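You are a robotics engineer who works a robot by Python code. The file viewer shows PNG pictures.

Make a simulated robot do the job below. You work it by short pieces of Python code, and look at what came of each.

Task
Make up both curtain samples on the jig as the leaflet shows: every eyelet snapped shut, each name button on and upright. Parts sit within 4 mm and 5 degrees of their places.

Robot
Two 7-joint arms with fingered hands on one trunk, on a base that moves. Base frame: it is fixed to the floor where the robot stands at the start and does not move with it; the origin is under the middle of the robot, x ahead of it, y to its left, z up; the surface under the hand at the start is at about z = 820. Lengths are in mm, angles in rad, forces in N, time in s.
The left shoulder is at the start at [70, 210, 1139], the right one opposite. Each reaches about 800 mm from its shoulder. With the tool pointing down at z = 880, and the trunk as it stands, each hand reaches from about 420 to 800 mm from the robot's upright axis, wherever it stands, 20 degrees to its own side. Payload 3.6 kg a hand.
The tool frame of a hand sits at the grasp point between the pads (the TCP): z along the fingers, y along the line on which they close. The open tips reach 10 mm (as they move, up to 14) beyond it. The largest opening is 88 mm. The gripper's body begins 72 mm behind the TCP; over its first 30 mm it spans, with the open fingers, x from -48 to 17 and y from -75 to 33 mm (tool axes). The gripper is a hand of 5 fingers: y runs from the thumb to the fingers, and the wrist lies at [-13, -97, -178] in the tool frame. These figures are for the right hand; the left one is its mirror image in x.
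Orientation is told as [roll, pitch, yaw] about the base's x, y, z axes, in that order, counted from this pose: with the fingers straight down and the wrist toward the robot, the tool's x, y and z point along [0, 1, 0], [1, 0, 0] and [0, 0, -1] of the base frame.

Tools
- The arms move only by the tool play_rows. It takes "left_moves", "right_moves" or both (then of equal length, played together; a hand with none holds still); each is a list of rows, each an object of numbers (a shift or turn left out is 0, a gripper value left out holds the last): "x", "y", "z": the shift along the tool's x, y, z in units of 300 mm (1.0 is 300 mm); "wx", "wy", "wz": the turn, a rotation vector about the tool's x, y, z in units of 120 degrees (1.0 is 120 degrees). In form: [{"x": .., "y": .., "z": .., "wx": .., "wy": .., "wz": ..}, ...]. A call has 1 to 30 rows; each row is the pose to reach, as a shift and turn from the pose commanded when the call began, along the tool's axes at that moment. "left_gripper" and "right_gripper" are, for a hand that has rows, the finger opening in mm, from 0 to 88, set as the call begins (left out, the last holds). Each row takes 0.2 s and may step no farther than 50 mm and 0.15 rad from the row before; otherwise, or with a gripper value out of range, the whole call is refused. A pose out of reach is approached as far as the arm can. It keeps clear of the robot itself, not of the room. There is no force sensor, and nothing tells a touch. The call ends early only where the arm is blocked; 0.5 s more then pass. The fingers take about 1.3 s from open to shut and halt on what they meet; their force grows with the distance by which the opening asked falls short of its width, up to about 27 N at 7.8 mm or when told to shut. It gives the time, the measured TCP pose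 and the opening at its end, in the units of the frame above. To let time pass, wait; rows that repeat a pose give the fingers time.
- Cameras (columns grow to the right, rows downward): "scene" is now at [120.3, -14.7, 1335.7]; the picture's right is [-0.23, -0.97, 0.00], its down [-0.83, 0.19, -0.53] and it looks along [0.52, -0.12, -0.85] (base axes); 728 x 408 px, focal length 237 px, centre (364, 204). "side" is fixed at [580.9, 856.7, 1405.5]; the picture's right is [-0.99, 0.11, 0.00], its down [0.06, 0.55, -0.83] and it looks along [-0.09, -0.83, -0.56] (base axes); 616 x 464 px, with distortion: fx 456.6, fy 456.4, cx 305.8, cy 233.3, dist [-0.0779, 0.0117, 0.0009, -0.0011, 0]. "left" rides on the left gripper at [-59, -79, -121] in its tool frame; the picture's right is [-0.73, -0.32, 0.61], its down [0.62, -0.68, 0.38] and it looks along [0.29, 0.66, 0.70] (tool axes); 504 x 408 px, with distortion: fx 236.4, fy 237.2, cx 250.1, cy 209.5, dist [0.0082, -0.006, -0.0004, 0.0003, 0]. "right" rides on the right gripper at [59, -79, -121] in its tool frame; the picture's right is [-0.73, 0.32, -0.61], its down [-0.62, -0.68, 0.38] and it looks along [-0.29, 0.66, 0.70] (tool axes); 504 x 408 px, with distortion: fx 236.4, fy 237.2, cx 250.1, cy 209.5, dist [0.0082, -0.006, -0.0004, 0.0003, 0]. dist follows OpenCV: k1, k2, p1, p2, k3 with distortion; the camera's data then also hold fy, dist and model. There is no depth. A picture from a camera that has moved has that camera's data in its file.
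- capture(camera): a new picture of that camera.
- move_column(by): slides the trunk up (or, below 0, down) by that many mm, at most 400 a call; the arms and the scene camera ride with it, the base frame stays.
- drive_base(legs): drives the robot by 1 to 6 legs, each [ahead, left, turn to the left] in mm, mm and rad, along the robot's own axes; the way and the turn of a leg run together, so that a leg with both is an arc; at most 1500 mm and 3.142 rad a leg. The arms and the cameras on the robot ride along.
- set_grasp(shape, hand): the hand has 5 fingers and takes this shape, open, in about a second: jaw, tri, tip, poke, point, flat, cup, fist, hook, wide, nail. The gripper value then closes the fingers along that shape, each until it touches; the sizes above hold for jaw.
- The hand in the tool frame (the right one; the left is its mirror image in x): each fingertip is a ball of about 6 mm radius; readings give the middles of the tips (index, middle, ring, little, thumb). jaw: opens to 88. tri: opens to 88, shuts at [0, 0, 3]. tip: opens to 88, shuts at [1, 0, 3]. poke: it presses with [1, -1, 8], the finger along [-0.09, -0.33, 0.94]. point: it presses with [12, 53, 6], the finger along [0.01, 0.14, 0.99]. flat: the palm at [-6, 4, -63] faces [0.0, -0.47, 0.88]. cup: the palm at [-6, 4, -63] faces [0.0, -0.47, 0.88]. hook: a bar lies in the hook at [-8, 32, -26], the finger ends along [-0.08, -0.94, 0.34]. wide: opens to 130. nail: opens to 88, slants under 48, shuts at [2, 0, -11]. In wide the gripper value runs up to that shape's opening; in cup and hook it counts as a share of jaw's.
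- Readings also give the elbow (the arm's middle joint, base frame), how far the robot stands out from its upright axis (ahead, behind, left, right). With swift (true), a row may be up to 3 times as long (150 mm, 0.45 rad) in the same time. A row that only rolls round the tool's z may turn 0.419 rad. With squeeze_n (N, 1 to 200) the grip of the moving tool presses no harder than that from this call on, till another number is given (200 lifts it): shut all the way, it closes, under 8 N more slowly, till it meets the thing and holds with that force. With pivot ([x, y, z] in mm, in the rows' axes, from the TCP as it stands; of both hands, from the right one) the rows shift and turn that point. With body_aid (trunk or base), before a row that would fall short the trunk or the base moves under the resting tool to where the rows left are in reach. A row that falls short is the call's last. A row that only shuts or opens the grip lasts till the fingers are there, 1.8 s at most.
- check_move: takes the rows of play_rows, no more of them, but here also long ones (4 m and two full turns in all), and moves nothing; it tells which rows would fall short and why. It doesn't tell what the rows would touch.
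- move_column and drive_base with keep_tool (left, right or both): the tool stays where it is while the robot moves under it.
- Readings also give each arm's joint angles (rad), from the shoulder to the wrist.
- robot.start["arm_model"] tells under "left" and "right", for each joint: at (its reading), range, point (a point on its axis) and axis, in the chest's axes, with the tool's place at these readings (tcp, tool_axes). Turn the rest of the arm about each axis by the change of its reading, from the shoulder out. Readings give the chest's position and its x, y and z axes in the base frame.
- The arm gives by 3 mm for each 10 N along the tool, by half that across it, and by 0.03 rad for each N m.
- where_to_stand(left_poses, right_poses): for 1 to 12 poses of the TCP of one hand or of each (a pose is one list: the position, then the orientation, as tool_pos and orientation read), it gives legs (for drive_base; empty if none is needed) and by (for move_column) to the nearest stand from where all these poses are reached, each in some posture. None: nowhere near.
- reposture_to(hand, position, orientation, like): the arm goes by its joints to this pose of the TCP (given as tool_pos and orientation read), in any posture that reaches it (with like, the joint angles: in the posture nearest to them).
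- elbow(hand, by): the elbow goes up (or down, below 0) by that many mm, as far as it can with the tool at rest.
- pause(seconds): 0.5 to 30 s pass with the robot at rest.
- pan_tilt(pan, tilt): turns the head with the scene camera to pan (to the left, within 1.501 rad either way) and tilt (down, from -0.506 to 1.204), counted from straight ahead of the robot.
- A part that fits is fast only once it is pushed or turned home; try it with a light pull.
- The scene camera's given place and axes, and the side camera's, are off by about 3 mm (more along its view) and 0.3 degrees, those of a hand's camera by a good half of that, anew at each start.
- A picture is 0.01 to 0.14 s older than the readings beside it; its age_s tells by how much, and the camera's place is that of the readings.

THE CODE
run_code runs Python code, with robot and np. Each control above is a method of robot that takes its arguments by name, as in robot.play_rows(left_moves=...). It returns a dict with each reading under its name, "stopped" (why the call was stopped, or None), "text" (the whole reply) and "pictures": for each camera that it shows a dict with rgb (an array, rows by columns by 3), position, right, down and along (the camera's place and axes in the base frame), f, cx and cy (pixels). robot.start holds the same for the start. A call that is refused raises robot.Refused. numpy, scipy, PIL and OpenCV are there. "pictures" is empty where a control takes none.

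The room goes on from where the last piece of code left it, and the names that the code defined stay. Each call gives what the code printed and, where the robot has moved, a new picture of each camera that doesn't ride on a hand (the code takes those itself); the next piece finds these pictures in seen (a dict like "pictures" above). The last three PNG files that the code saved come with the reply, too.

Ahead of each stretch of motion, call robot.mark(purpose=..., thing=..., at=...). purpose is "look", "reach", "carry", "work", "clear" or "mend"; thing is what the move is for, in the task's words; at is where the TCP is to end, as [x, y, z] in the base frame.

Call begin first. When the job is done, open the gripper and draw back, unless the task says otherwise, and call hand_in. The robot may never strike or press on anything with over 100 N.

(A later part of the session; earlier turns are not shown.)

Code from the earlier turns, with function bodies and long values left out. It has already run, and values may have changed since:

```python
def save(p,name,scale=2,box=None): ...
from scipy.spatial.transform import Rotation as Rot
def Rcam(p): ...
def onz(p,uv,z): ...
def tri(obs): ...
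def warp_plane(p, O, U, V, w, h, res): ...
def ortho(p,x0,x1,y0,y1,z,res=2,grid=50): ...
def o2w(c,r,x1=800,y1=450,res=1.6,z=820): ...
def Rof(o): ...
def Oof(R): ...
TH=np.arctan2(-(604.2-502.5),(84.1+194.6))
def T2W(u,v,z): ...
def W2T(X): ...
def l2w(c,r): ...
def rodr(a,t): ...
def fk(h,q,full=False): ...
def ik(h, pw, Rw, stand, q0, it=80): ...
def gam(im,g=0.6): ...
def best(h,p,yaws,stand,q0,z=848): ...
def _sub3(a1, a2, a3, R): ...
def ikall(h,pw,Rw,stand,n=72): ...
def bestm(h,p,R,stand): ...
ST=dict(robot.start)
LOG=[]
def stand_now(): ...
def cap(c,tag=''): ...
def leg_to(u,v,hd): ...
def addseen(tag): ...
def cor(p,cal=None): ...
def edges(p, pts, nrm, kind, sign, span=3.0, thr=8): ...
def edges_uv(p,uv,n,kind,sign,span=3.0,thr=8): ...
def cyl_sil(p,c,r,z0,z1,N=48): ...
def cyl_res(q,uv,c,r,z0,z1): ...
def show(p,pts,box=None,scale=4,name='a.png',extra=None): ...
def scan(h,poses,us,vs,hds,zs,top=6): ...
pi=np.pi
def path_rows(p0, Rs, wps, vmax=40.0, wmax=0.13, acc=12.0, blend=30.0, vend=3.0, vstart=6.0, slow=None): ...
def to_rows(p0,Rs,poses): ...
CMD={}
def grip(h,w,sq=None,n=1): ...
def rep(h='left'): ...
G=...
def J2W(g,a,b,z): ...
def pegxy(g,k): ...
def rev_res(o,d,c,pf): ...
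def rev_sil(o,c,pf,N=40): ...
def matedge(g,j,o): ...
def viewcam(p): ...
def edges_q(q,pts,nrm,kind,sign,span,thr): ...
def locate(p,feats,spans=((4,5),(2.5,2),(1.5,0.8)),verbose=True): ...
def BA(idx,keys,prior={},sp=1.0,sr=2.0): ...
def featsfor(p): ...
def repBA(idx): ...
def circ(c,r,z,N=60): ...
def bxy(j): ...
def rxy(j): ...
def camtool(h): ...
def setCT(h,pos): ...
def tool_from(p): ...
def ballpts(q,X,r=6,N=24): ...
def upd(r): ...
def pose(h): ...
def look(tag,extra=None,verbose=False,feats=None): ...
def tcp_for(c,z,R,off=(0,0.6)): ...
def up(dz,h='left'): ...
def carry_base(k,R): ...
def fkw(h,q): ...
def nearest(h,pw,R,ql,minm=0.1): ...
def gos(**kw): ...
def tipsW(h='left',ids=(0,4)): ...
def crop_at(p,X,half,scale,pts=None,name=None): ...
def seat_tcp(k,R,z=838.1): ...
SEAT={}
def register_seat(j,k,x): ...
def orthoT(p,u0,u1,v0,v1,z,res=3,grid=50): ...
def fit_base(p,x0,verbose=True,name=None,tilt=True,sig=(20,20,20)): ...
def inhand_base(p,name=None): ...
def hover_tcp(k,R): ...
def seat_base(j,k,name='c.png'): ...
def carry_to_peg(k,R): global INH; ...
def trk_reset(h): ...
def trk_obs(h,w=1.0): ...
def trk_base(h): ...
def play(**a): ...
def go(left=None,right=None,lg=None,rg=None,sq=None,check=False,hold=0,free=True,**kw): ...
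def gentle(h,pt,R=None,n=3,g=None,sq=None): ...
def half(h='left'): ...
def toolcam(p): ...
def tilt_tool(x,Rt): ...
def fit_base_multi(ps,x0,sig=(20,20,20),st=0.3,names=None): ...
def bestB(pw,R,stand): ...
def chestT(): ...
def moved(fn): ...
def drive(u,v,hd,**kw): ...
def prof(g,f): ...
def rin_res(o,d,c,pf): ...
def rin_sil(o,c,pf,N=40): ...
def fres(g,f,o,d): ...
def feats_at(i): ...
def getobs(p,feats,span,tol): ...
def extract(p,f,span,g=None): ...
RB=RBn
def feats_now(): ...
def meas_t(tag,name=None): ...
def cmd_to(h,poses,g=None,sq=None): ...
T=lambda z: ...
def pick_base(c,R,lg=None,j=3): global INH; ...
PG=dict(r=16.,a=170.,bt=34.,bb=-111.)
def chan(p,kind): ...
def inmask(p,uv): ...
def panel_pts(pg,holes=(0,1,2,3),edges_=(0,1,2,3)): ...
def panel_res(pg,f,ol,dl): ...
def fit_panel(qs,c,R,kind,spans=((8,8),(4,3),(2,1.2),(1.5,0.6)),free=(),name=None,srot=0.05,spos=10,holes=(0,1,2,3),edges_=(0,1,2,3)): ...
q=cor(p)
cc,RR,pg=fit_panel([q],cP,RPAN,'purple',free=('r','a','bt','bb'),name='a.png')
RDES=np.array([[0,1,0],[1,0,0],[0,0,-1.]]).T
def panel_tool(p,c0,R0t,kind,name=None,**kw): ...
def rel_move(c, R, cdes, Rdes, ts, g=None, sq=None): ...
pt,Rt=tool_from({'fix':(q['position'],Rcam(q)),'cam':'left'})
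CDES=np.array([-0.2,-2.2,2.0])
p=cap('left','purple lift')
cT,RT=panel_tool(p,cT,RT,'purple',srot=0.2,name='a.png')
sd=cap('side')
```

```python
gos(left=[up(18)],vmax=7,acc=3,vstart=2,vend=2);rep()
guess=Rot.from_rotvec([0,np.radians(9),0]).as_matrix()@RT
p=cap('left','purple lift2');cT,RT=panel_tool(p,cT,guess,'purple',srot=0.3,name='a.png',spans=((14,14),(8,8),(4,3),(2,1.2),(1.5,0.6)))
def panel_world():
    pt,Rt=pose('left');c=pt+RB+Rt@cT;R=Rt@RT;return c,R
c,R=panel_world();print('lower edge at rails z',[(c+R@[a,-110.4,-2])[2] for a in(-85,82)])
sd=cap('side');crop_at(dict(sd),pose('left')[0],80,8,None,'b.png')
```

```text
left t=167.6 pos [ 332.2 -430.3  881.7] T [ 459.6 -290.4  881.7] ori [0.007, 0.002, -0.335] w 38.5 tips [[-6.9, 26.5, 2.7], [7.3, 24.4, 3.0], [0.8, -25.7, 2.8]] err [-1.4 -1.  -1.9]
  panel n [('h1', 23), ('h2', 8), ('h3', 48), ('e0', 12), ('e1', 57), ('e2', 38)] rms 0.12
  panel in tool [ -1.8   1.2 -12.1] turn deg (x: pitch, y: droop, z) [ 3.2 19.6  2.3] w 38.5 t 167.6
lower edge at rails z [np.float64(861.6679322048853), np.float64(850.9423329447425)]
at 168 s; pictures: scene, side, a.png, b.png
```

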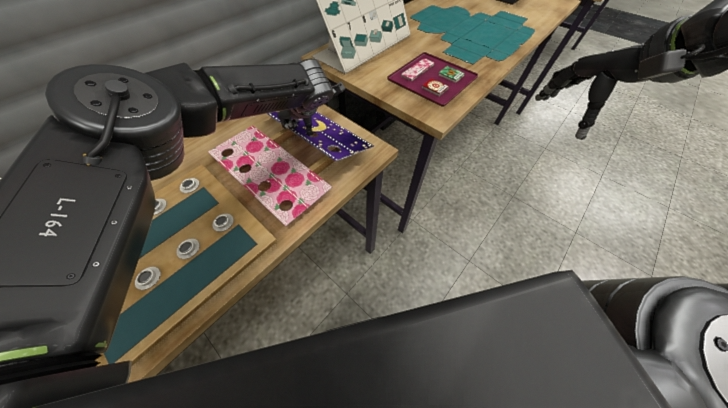

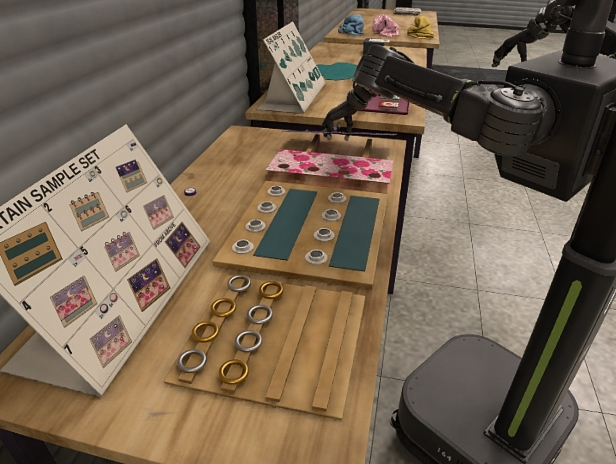

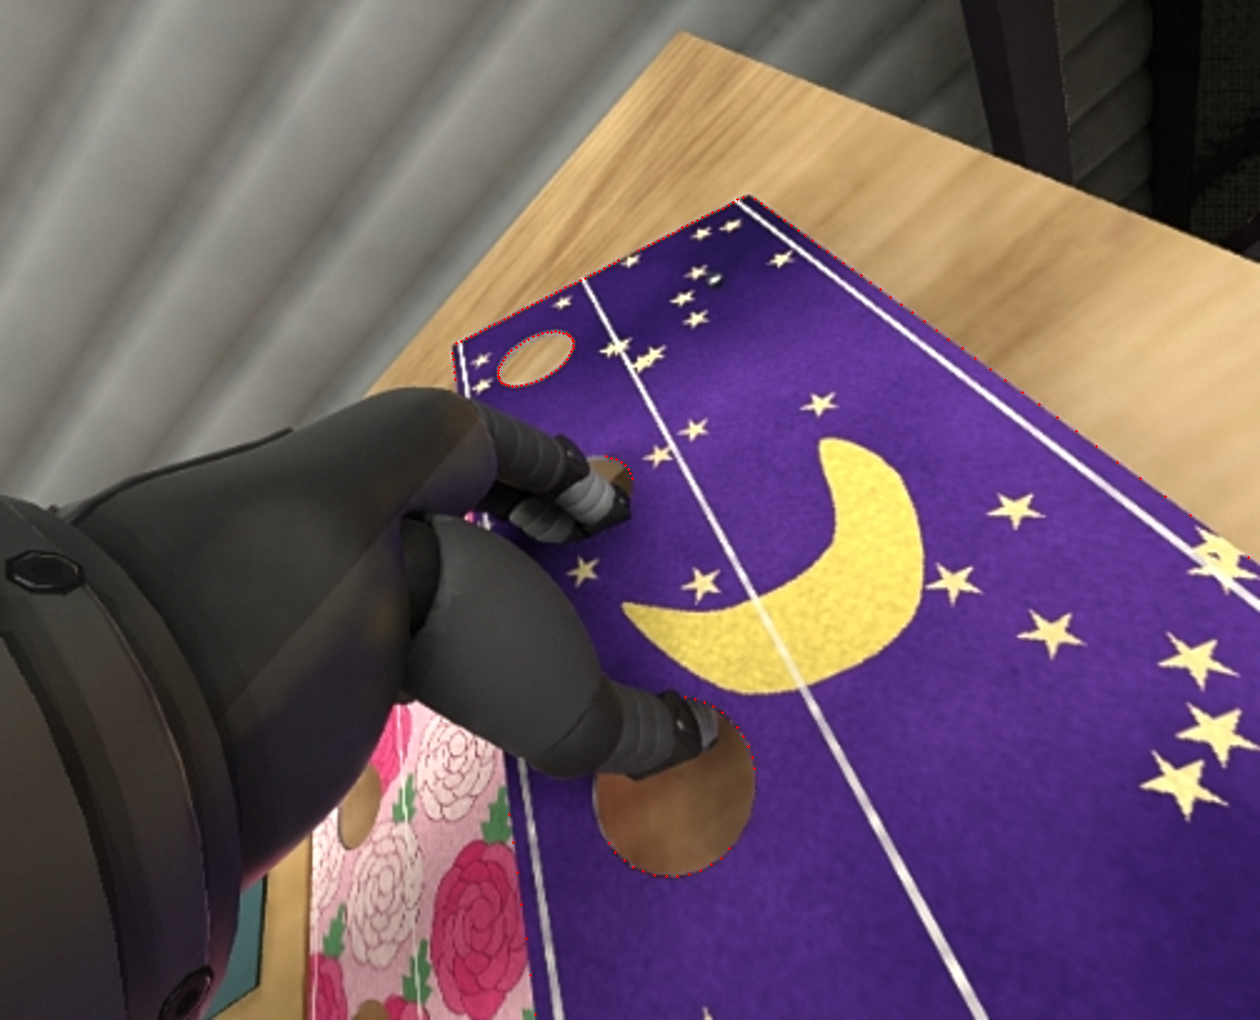

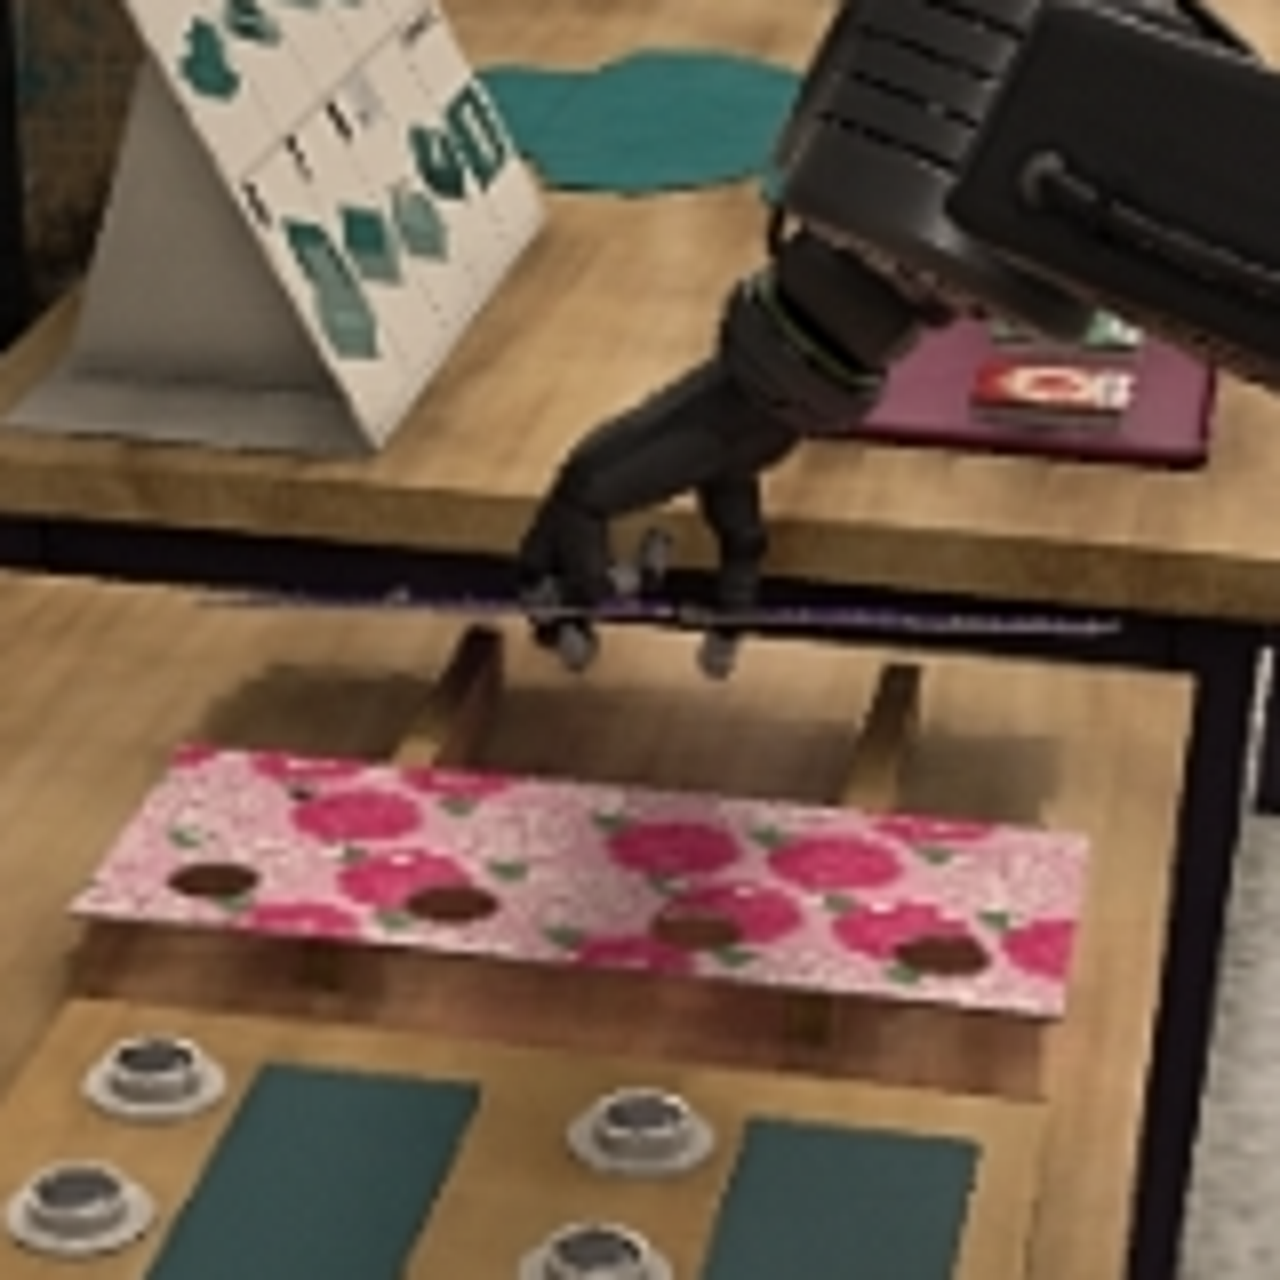

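```python
gos(left=[up(38)],vmax=14,acc=5,vstart=3,vend=3);rep()
p=cap('left','purple lift3');cT,RT=panel_tool(p,cT,RT,'purple',srot=0.3,name='a.png',spans=((14,14),(8,8),(4,3),(2,1.2),(1.5,0.6)))
c,R=panel_world();print('corners z',[(c+R@[a,-110.4,-2])[2] for a in(-170,170)])
sd=cap('side');crop_at(dict(sd),pose('left')[0],80,8,None,'b.png')
RF=Rof([0,0,TH-pi/2]);wp=[(T2W(500,-150,925),Rof([0,0,TH-0.6])),(T2W(567,135,920),RF)]
print(go(left=wp,check=True,vmax=30,wmax=0.11,blend=80)['text'])
```

```text
left t=169.1 pos [ 332.  -431.2  917.7] T [ 459.7 -291.3  917.7] ori [0.007, 0.002, -0.335] w 38.5 tips [[-6.9, 26.5, 2.7], [7.3, 24.4, 3.0], [0.8, -25.7, 2.8]] err [-0.2 -0.9 -2. ]
  panel n [('h1', 23), ('h2', 8), ('h3', 48), ('e0', 11), ('e1', 57), ('e2', 38)] rms 0.14
  panel in tool [ -1.7   1.2 -12. ] turn deg (x: pitch, y: droop, z) [ 3.2 19.8  2.3] w 38.5 t 169.1
corners z [np.float64(902.7514274945812), np.float64(881.0415185853445)]
every row is in reach
left fingertips at the last pose, as now bent (base frame): [[562.0, -90.0, 915.0], [576.0, -93.0, 915.0], [599.0, -70.0, 966.0], [609.0, -72.0, 970.0], [586.0, -43.0, 915.0]]
at 169 s; pictures: scene, side, a.png, b.png
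```

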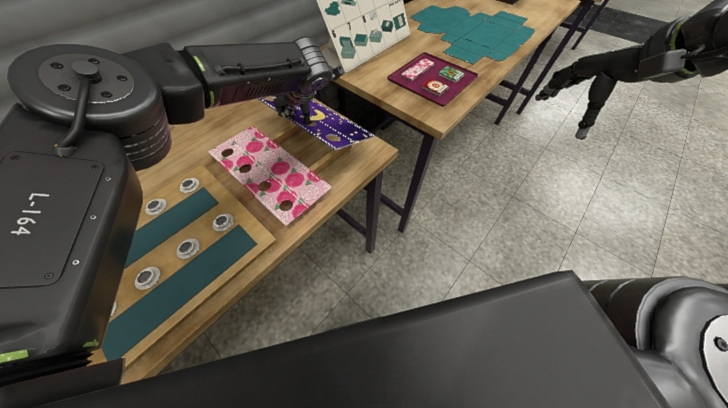

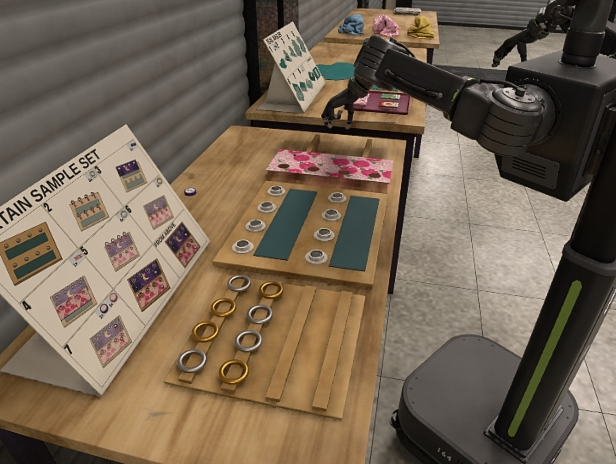

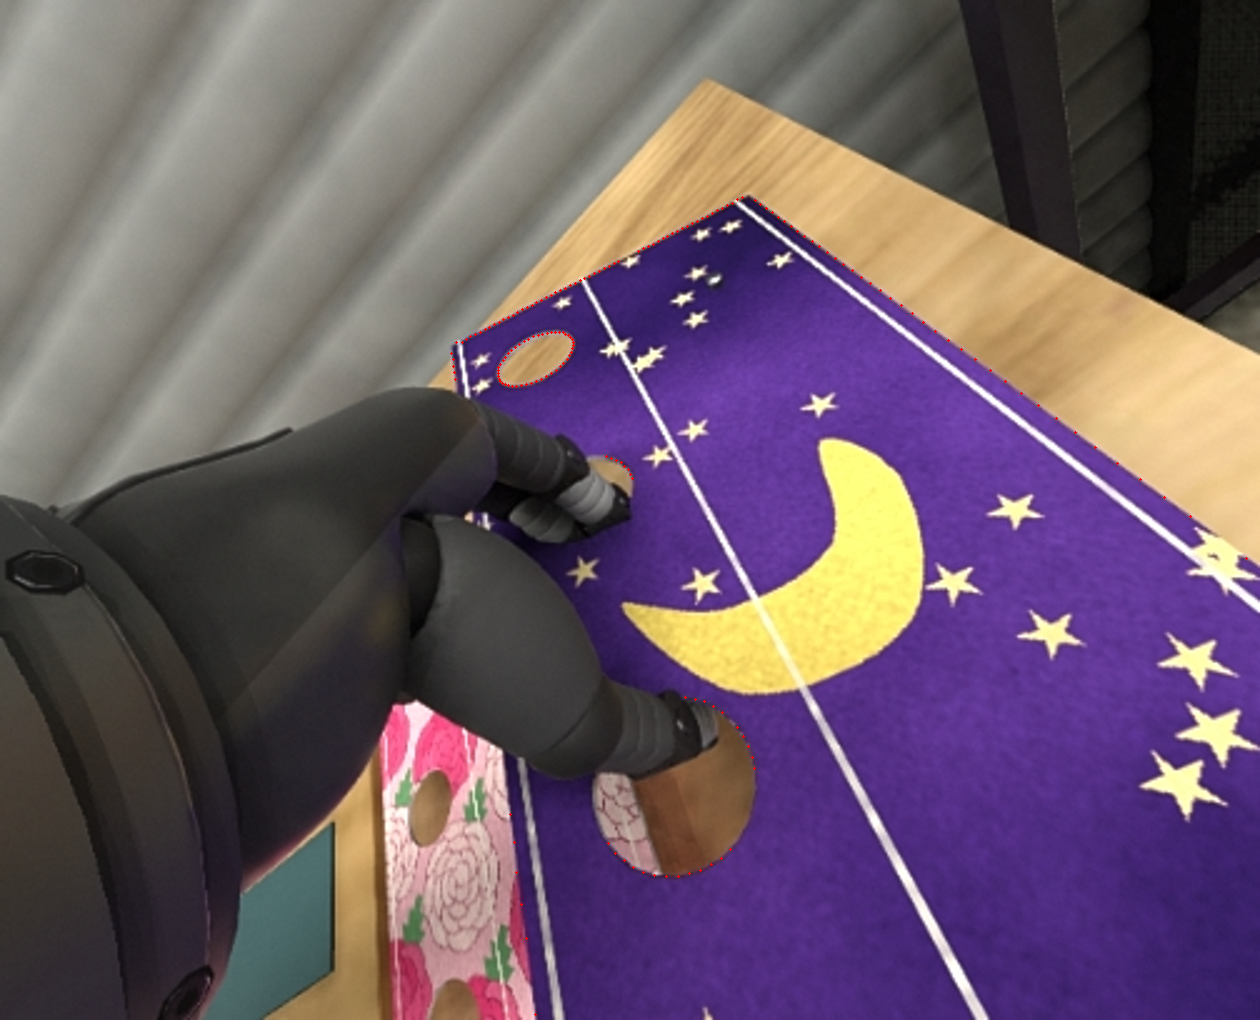

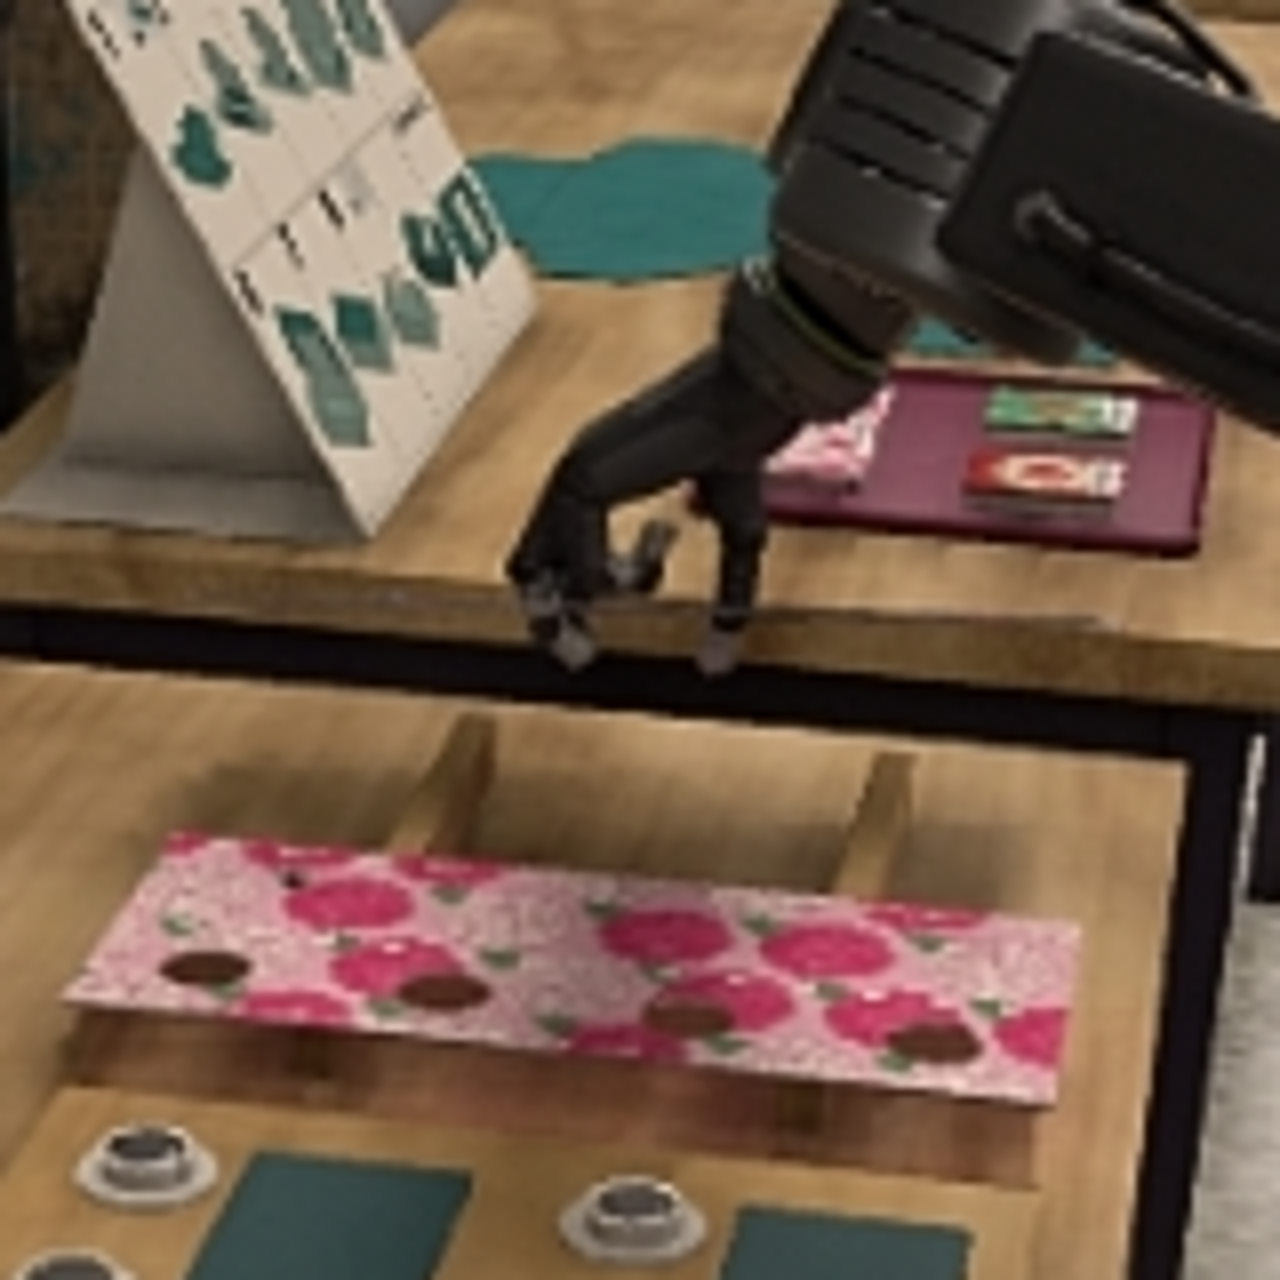

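```python
def jigaxes():
    c,s=np.cos(G['jth']),np.sin(G['jth']);return np.array([c,s,0]),np.array([-s,c,0])
UJ,VJ=jigaxes();RFIN=np.c_[-VJ,UJ,[0,0,1]]
def rowc(row,z): return J2W(G,-G['row']*row,0,z)
def tool_for_panel(row,z,du=0.,R0=None):
    R0=Rof([0,0,G['jth']-pi/2]) if R0 is None else R0
    a=R0@RT[:,0];ax=np.cross(a,-VJ);R=rodr(ax/np.linalg.norm(ax),np.arcsin(np.linalg.norm(ax)))@R0
    return rowc(row,z)+UJ*du-R@cT,R
pt,Rt=tool_for_panel(0,895);print(W2T(pt),Oof(Rt))
wp=[(T2W(500,-150,925),Rof([0,0,TH-0.6])),(pt+[0,0,30],Rt),(pt,Rt)]
gos(left=wp,vmax=30,wmax=0.11,blend=70,acc=6,vstart=3,vend=3);rep();print(ST['left_joint angles'])
p=cap('left','purple over');cT,RT=panel_tool(p,cT,RT,'purple',srot=0.3,name='a.png',spans=((8,8),(4,3),(2,1.2),(1.5,0.6)))
sc=cap('scene');save(sc,'b.png',4,(60,100,380,330))
```

```text
[569.  136.  882.9] [-0.  -0.1 -1.9]
left t=175.3 pos [579.7 -67.8 880. ] T [567.8 135.  880. ] ori [-0.003, -0.061, -1.881] w 38.6 tips [[-6.9, 26.5, 2.7], [7.3, 24.4, 3.0], [0.8, -25.7, 2.8]] err [-1.4 -0.5 -2.9]
[1.648, 1.356, -1.925, 1.367, 2.339, -0.956, -1.237]
  panel n [('h1', 23), ('h2', 8), ('h3', 48), ('e0', 11), ('e1', 50), ('e2', 39)] rms 0.13
  panel in tool [ -1.6   1.1 -12.2] turn deg (x: pitch, y: droop, z) [ 3.5 21.1  2. ] w 38.6 t 175.3
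at 175 s; pictures: scene, side, a.png, b.png
```

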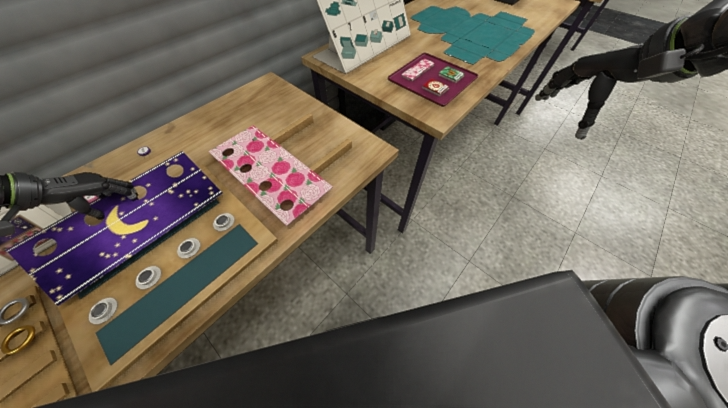

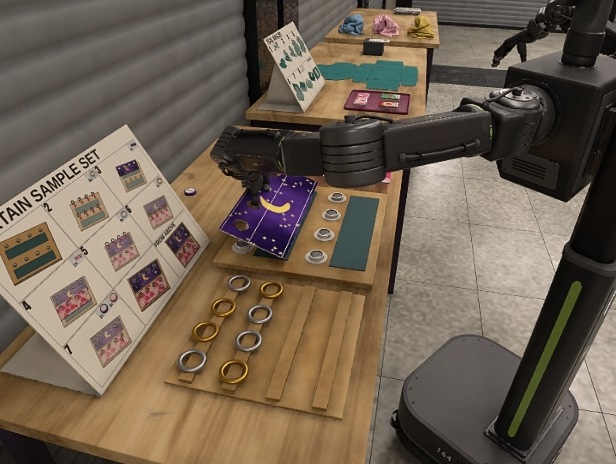

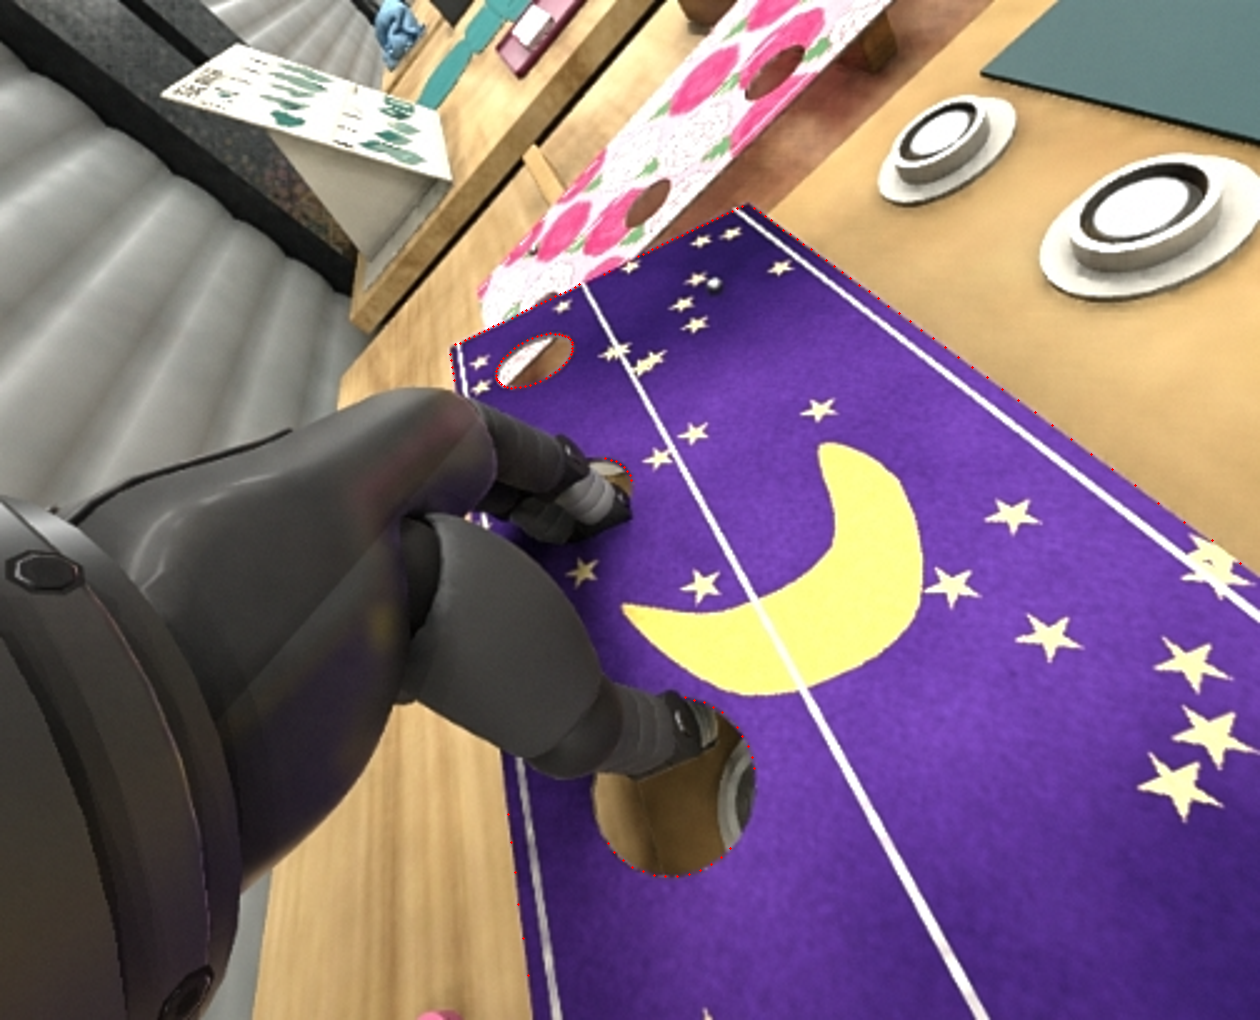

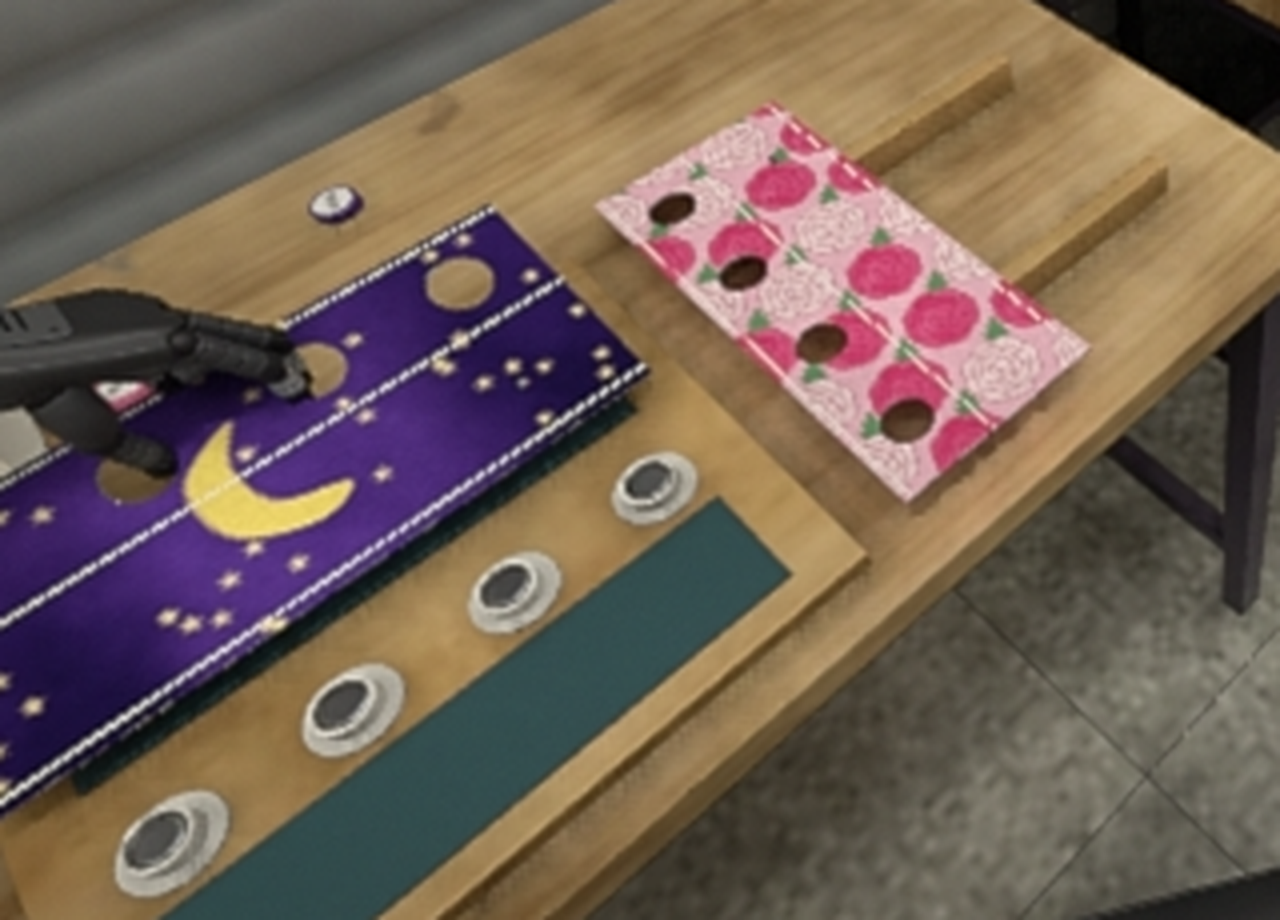

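```python
NEARF=[('mat',j) for j in range(4,8)]+[(k,j) for k in('fl','bore') for j in (1,2,3,4)]
def jig_err(c,R,row):
    d=c-rowc(row,0);a=R[:,0];yaw=np.degrees(np.arctan2(np.cross(-VJ,a)[2],-VJ@a))
    holes=[c+R@[85*(k-1.5),0,0] for k in range(4)]
    print('  panel: du %.2f dv %.2f z %.1f yaw %.2f pitch %.2f droop %.1f'%(d@UJ,d@VJ,c[2],yaw,np.degrees(np.arcsin(a[2])),np.degrees(np.arcsin(R[2,1]))),
      '| holes-barrels (u,v):',[np.round([(h[:2]-bxy(SEAT[4*row+k]))@UJ[:2],(h[:2]-bxy(SEAT[4*row+k]))@VJ[:2]],1).tolist() for k,h in enumerate(holes)])
    return d@UJ,d@VJ,np.radians(yaw)
def see_panel(tag,row,kind,feats,name=None,guess=None,big=False):
    global cT,RT
    p=look(tag,feats=feats);sp=((8,8),(4,3),(2,1.2),(1.5,0.6));sp=((14,14),)+sp if big else sp
    c0,R0t=guess if guess is not None else (cT,RT)
    cT,RT=panel_tool(p,c0,R0t,kind,srot=0.3,name=name,spans=sp);pt,Rt=pose('left');c,R=pt+Rt@cT,Rt@RT;jig_err(c,R,row);return c,R
c,R=see_panel('purple over',0,'purple',NEARF);print([o_[0] for o_ in LOG[-1]['ob']])
sc=cap('scene');locate(sc,NEARF[:8]);sd=cap('side');sd['fix']=LOG[1]['fix']
c2,R2,_=fit_panel([viewcam(sc),viewcam(sd)],c,R,'purple',spans=((3,3),(2,1.2)),edges_=(1,3));jig_err(c2,R2,0)
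```

```text
[106 purple over] nf=5 tool [581.2 -66.5 882.7] rpy [   -2.   -62. -1880.] vs reading [1.5 1.3 2.7] vs aim [ 0.1  0.8 -0.2] w 38.6
  panel n [('h1', 23), ('h2', 7), ('h3', 48), ('e0', 11), ('e1', 51), ('e2', 38)] rms 0.13
  panel in tool [ -1.6   1.1 -12.2] turn deg (x: pitch, y: droop, z) [ 3.5 21.   2. ] w 38.6 t 175.3
  panel: du 0.03 dv 0.87 z 894.9 yaw 0.69 pitch -0.22 droop 21.0 | holes-barrels (u,v): [[-2.0, 1.2], [-0.5, 1.0], [1.1, 0.9], [1.7, 0.9]]
[('mat', 4), ('fl', 2), ('fl', 4), ('bore', 2), ('bore', 4)]
scene  feats 8 dx [-0.2 -0.1 -0.1  2.   0.2 -1.3] rms px 0.11
  panel n [('h0', 48), ('h1', 42), ('h2', 38), ('h3', 48), ('e1', 60), ('e3', 59), ('h0', 48), ('h1', 43), ('h2', 24), ('h3', 13), ('e1', 24), ('e3', 59)] rms 0.16
  panel: du 0.59 dv 0.50 z 894.5 yaw 0.55 pitch -0.41 droop 20.6 | holes-barrels (u,v): [[-1.1, 0.8], [0.2, 0.6], [1.5, 0.5], [2.0, 0.5]]
at 175 s; pictures: none, as the robot has not moved
```

```python
pt,Rt=pose('left');t,R_=tool_for_panel(0,873,R0=Rt)
gentle('left',t,R_,n=5)
c,R=see_panel('purple landed',0,'purple',NEARF,name='a.png',guess=(cT,Rot.from_rotvec([0,-0.06,0]).as_matrix()@RT),big=True)
```

```text
[109 purple landed] nf=5 tool [580.1 -67.6 860.4] rpy [   -1.   -66. -1895.] vs reading [0.9 1.9 2.1] vs aim [-0.8 -0.2 -0.3] w 38.6
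  panel n [('h1', 18), ('h3', 48), ('e0', 10), ('e1', 55), ('e2', 38)] rms 0.13
  panel in tool [ -0.5   1.  -12.5] turn deg (x: pitch, y: droop, z) [ 3.4 17.1  1.4] w 38.6 t 176.9
  panel: du 0.39 dv -0.30 z 873.0 yaw 0.34 pitch 0.17 droop 17.1 | holes-barrels (u,v): [[-0.9, -0.0], [0.1, -0.2], [1.2, -0.3], [1.3, -0.3]]
at 177 s; pictures: scene, side, a.png
```

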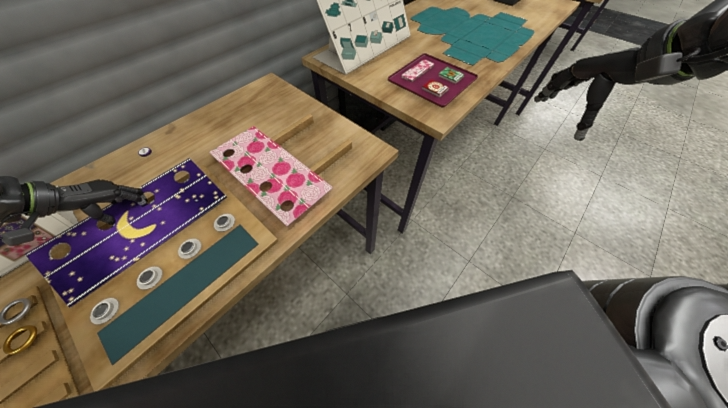

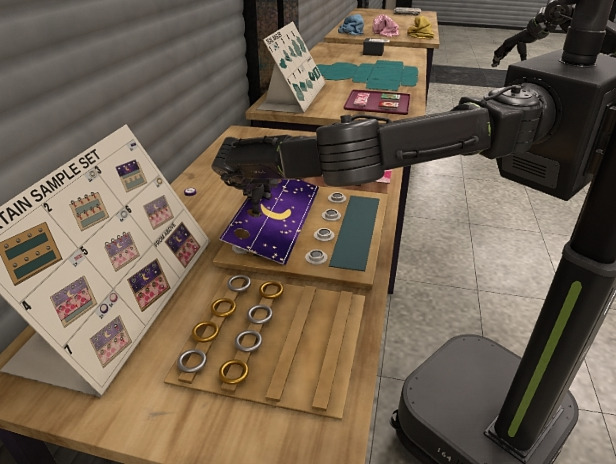

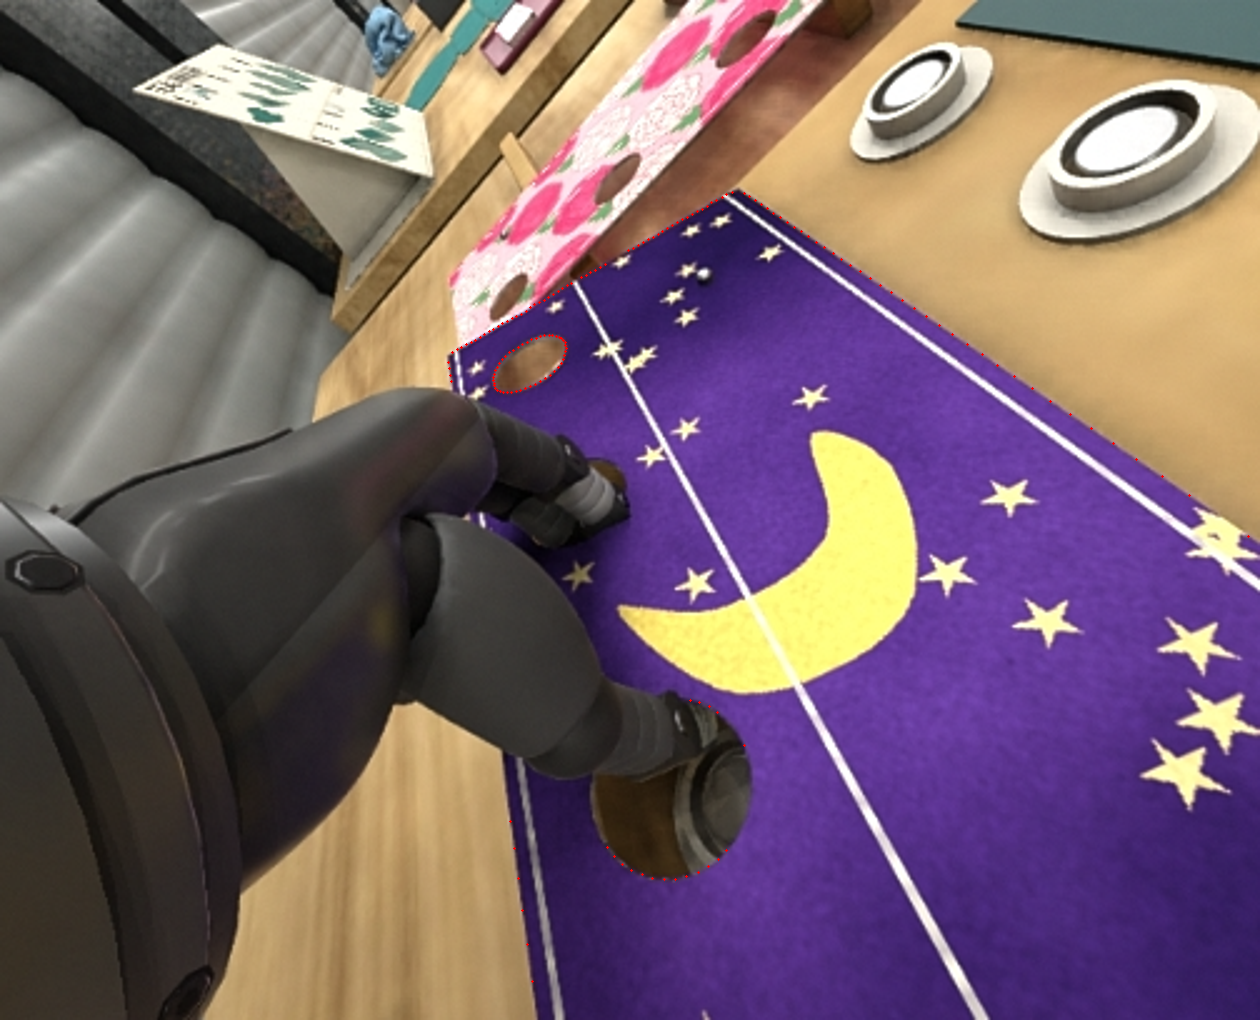

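```python
robot.mark(purpose='carry',thing='purple curtain panel onto the eyelet bases',at=rowc(0,857).tolist())
RLV=Rof([0,0,G['jth']-pi/2+0.008]);t=rowc(0,857.3)-UJ*1.5-RLV@np.array([-0.4,-0.8,0])
gentle('left',t,RLV,n=4,g=49);rep()
Rw=rodr(-VJ,np.radians(10.5))@RFIN;pt,Rt=pose('left');pt=pt+RB
c,R=see_panel('purple slid',0,'purple',NEARF,name='a.png',guess=(Rt.T@(rowc(0,859)-pt),Rt.T@Rw),big=True)
```

```text
left t=178.0 pos [577.  -69.2 855.8] T [565.8 132.8 855.8] ori [0.0, -0.005, -1.906] w 50.6 tips [[-8.1, 30.1, 3.5], [6.4, 30.5, 2.3], [1.5, -31.8, 2.7]] err [-1.  -1.6 -1.5]
[110 purple slid] nf=5 tool [578.2 -68.6 857.3] rpy [    1.    -4. -1907.] vs reading [1.2 0.6 1.5] vs aim [ 0.2 -1.  -0. ] w 50.6
  panel n [('h1', 27), ('h3', 43), ('e0', 8), ('e1', 55), ('e2', 37)] rms 0.14
  panel in tool [ 1.   0.4 -2.6] turn deg (x: pitch, y: droop, z) [ 0.2 10.2  1.1] w 50.6 t 178.0
  panel: du 0.42 dv -1.99 z 859.9 yaw -0.58 pitch -0.07 droop 10.3 | holes-barrels (u,v): [[1.2, -1.7], [0.8, -1.9], [0.5, -2.0], [-0.7, -2.0]]
at 178 s; pictures: scene, side, a.png
```

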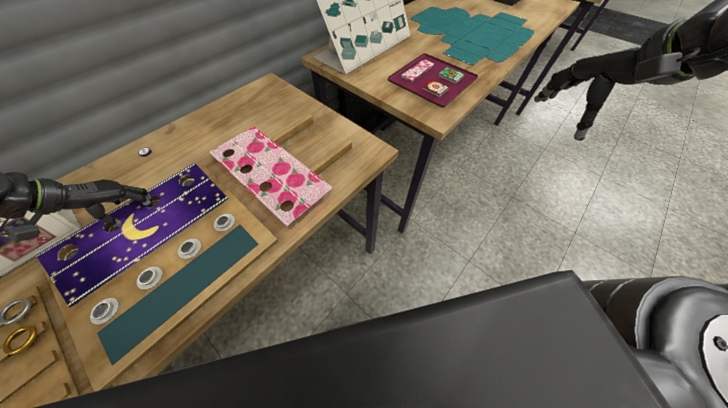

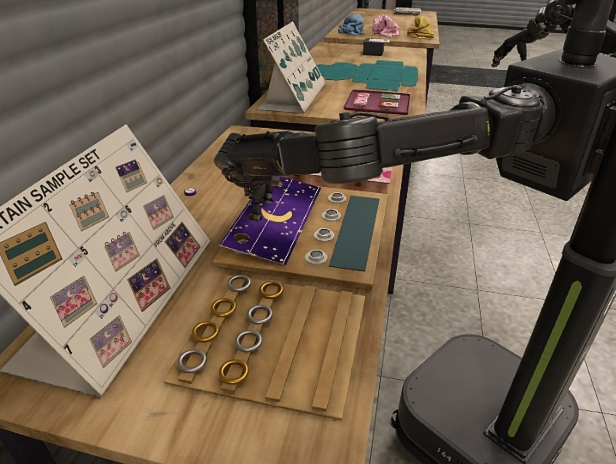

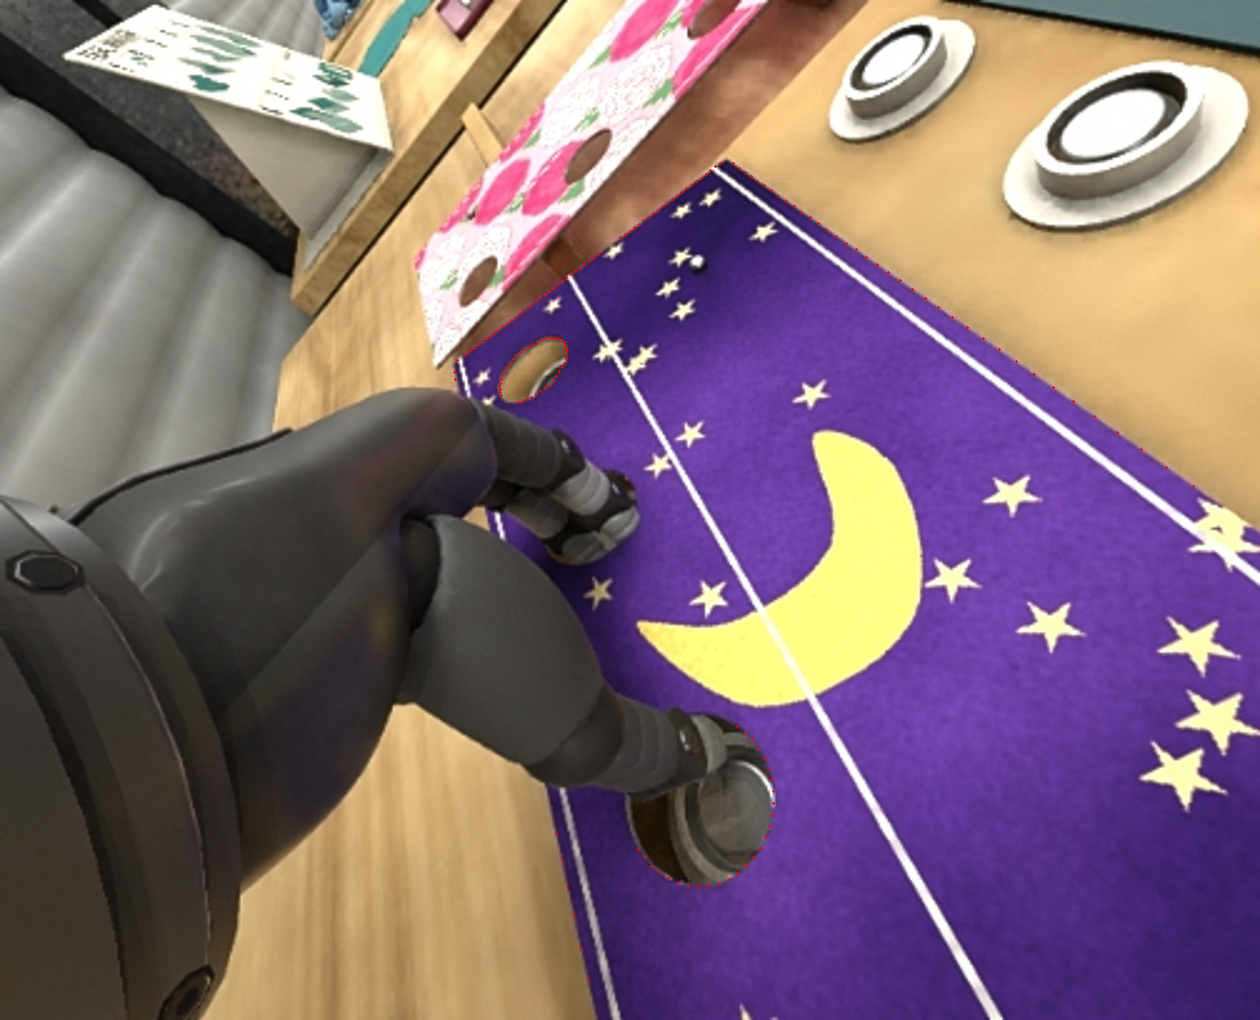

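```python
def nudge_hand(du,dv,dyaw,dz=0,n=3,g=None):
    pt,Rt=pose('left');gentle('left',pt+UJ*du+VJ*dv+[0,0,dz],rodr([0,0,1],dyaw)@Rt,n=n,g=g)
nudge_hand(-2.4,2.1,np.radians(0.45))
c,R=see_panel('purple trim',0,'purple',NEARF,name='a.png')
```

```text
[111 purple trim] nf=5 tool [576.5 -65.7 857.5] rpy [    2.    -3. -1899.] vs reading [1.1 0.2 3.4] vs aim [-0.1  0.1  0.3] w 51.1
  panel n [('h1', 27), ('h3', 42), ('e0', 9), ('e1', 56), ('e2', 38)] rms 0.13
  panel in tool [ 1.   0.4 -2.3] turn deg (x: pitch, y: droop, z) [ 0.1 10.4  1. ] w 51.1 t 178.9
  panel: du -2.16 dv 0.10 z 859.9 yaw -0.04 pitch 0.05 droop 10.5 | holes-barrels (u,v): [[-2.6, 0.4], [-2.2, 0.2], [-1.7, 0.1], [-2.1, 0.1]]
at 179 s; pictures: scene, side, a.png
```

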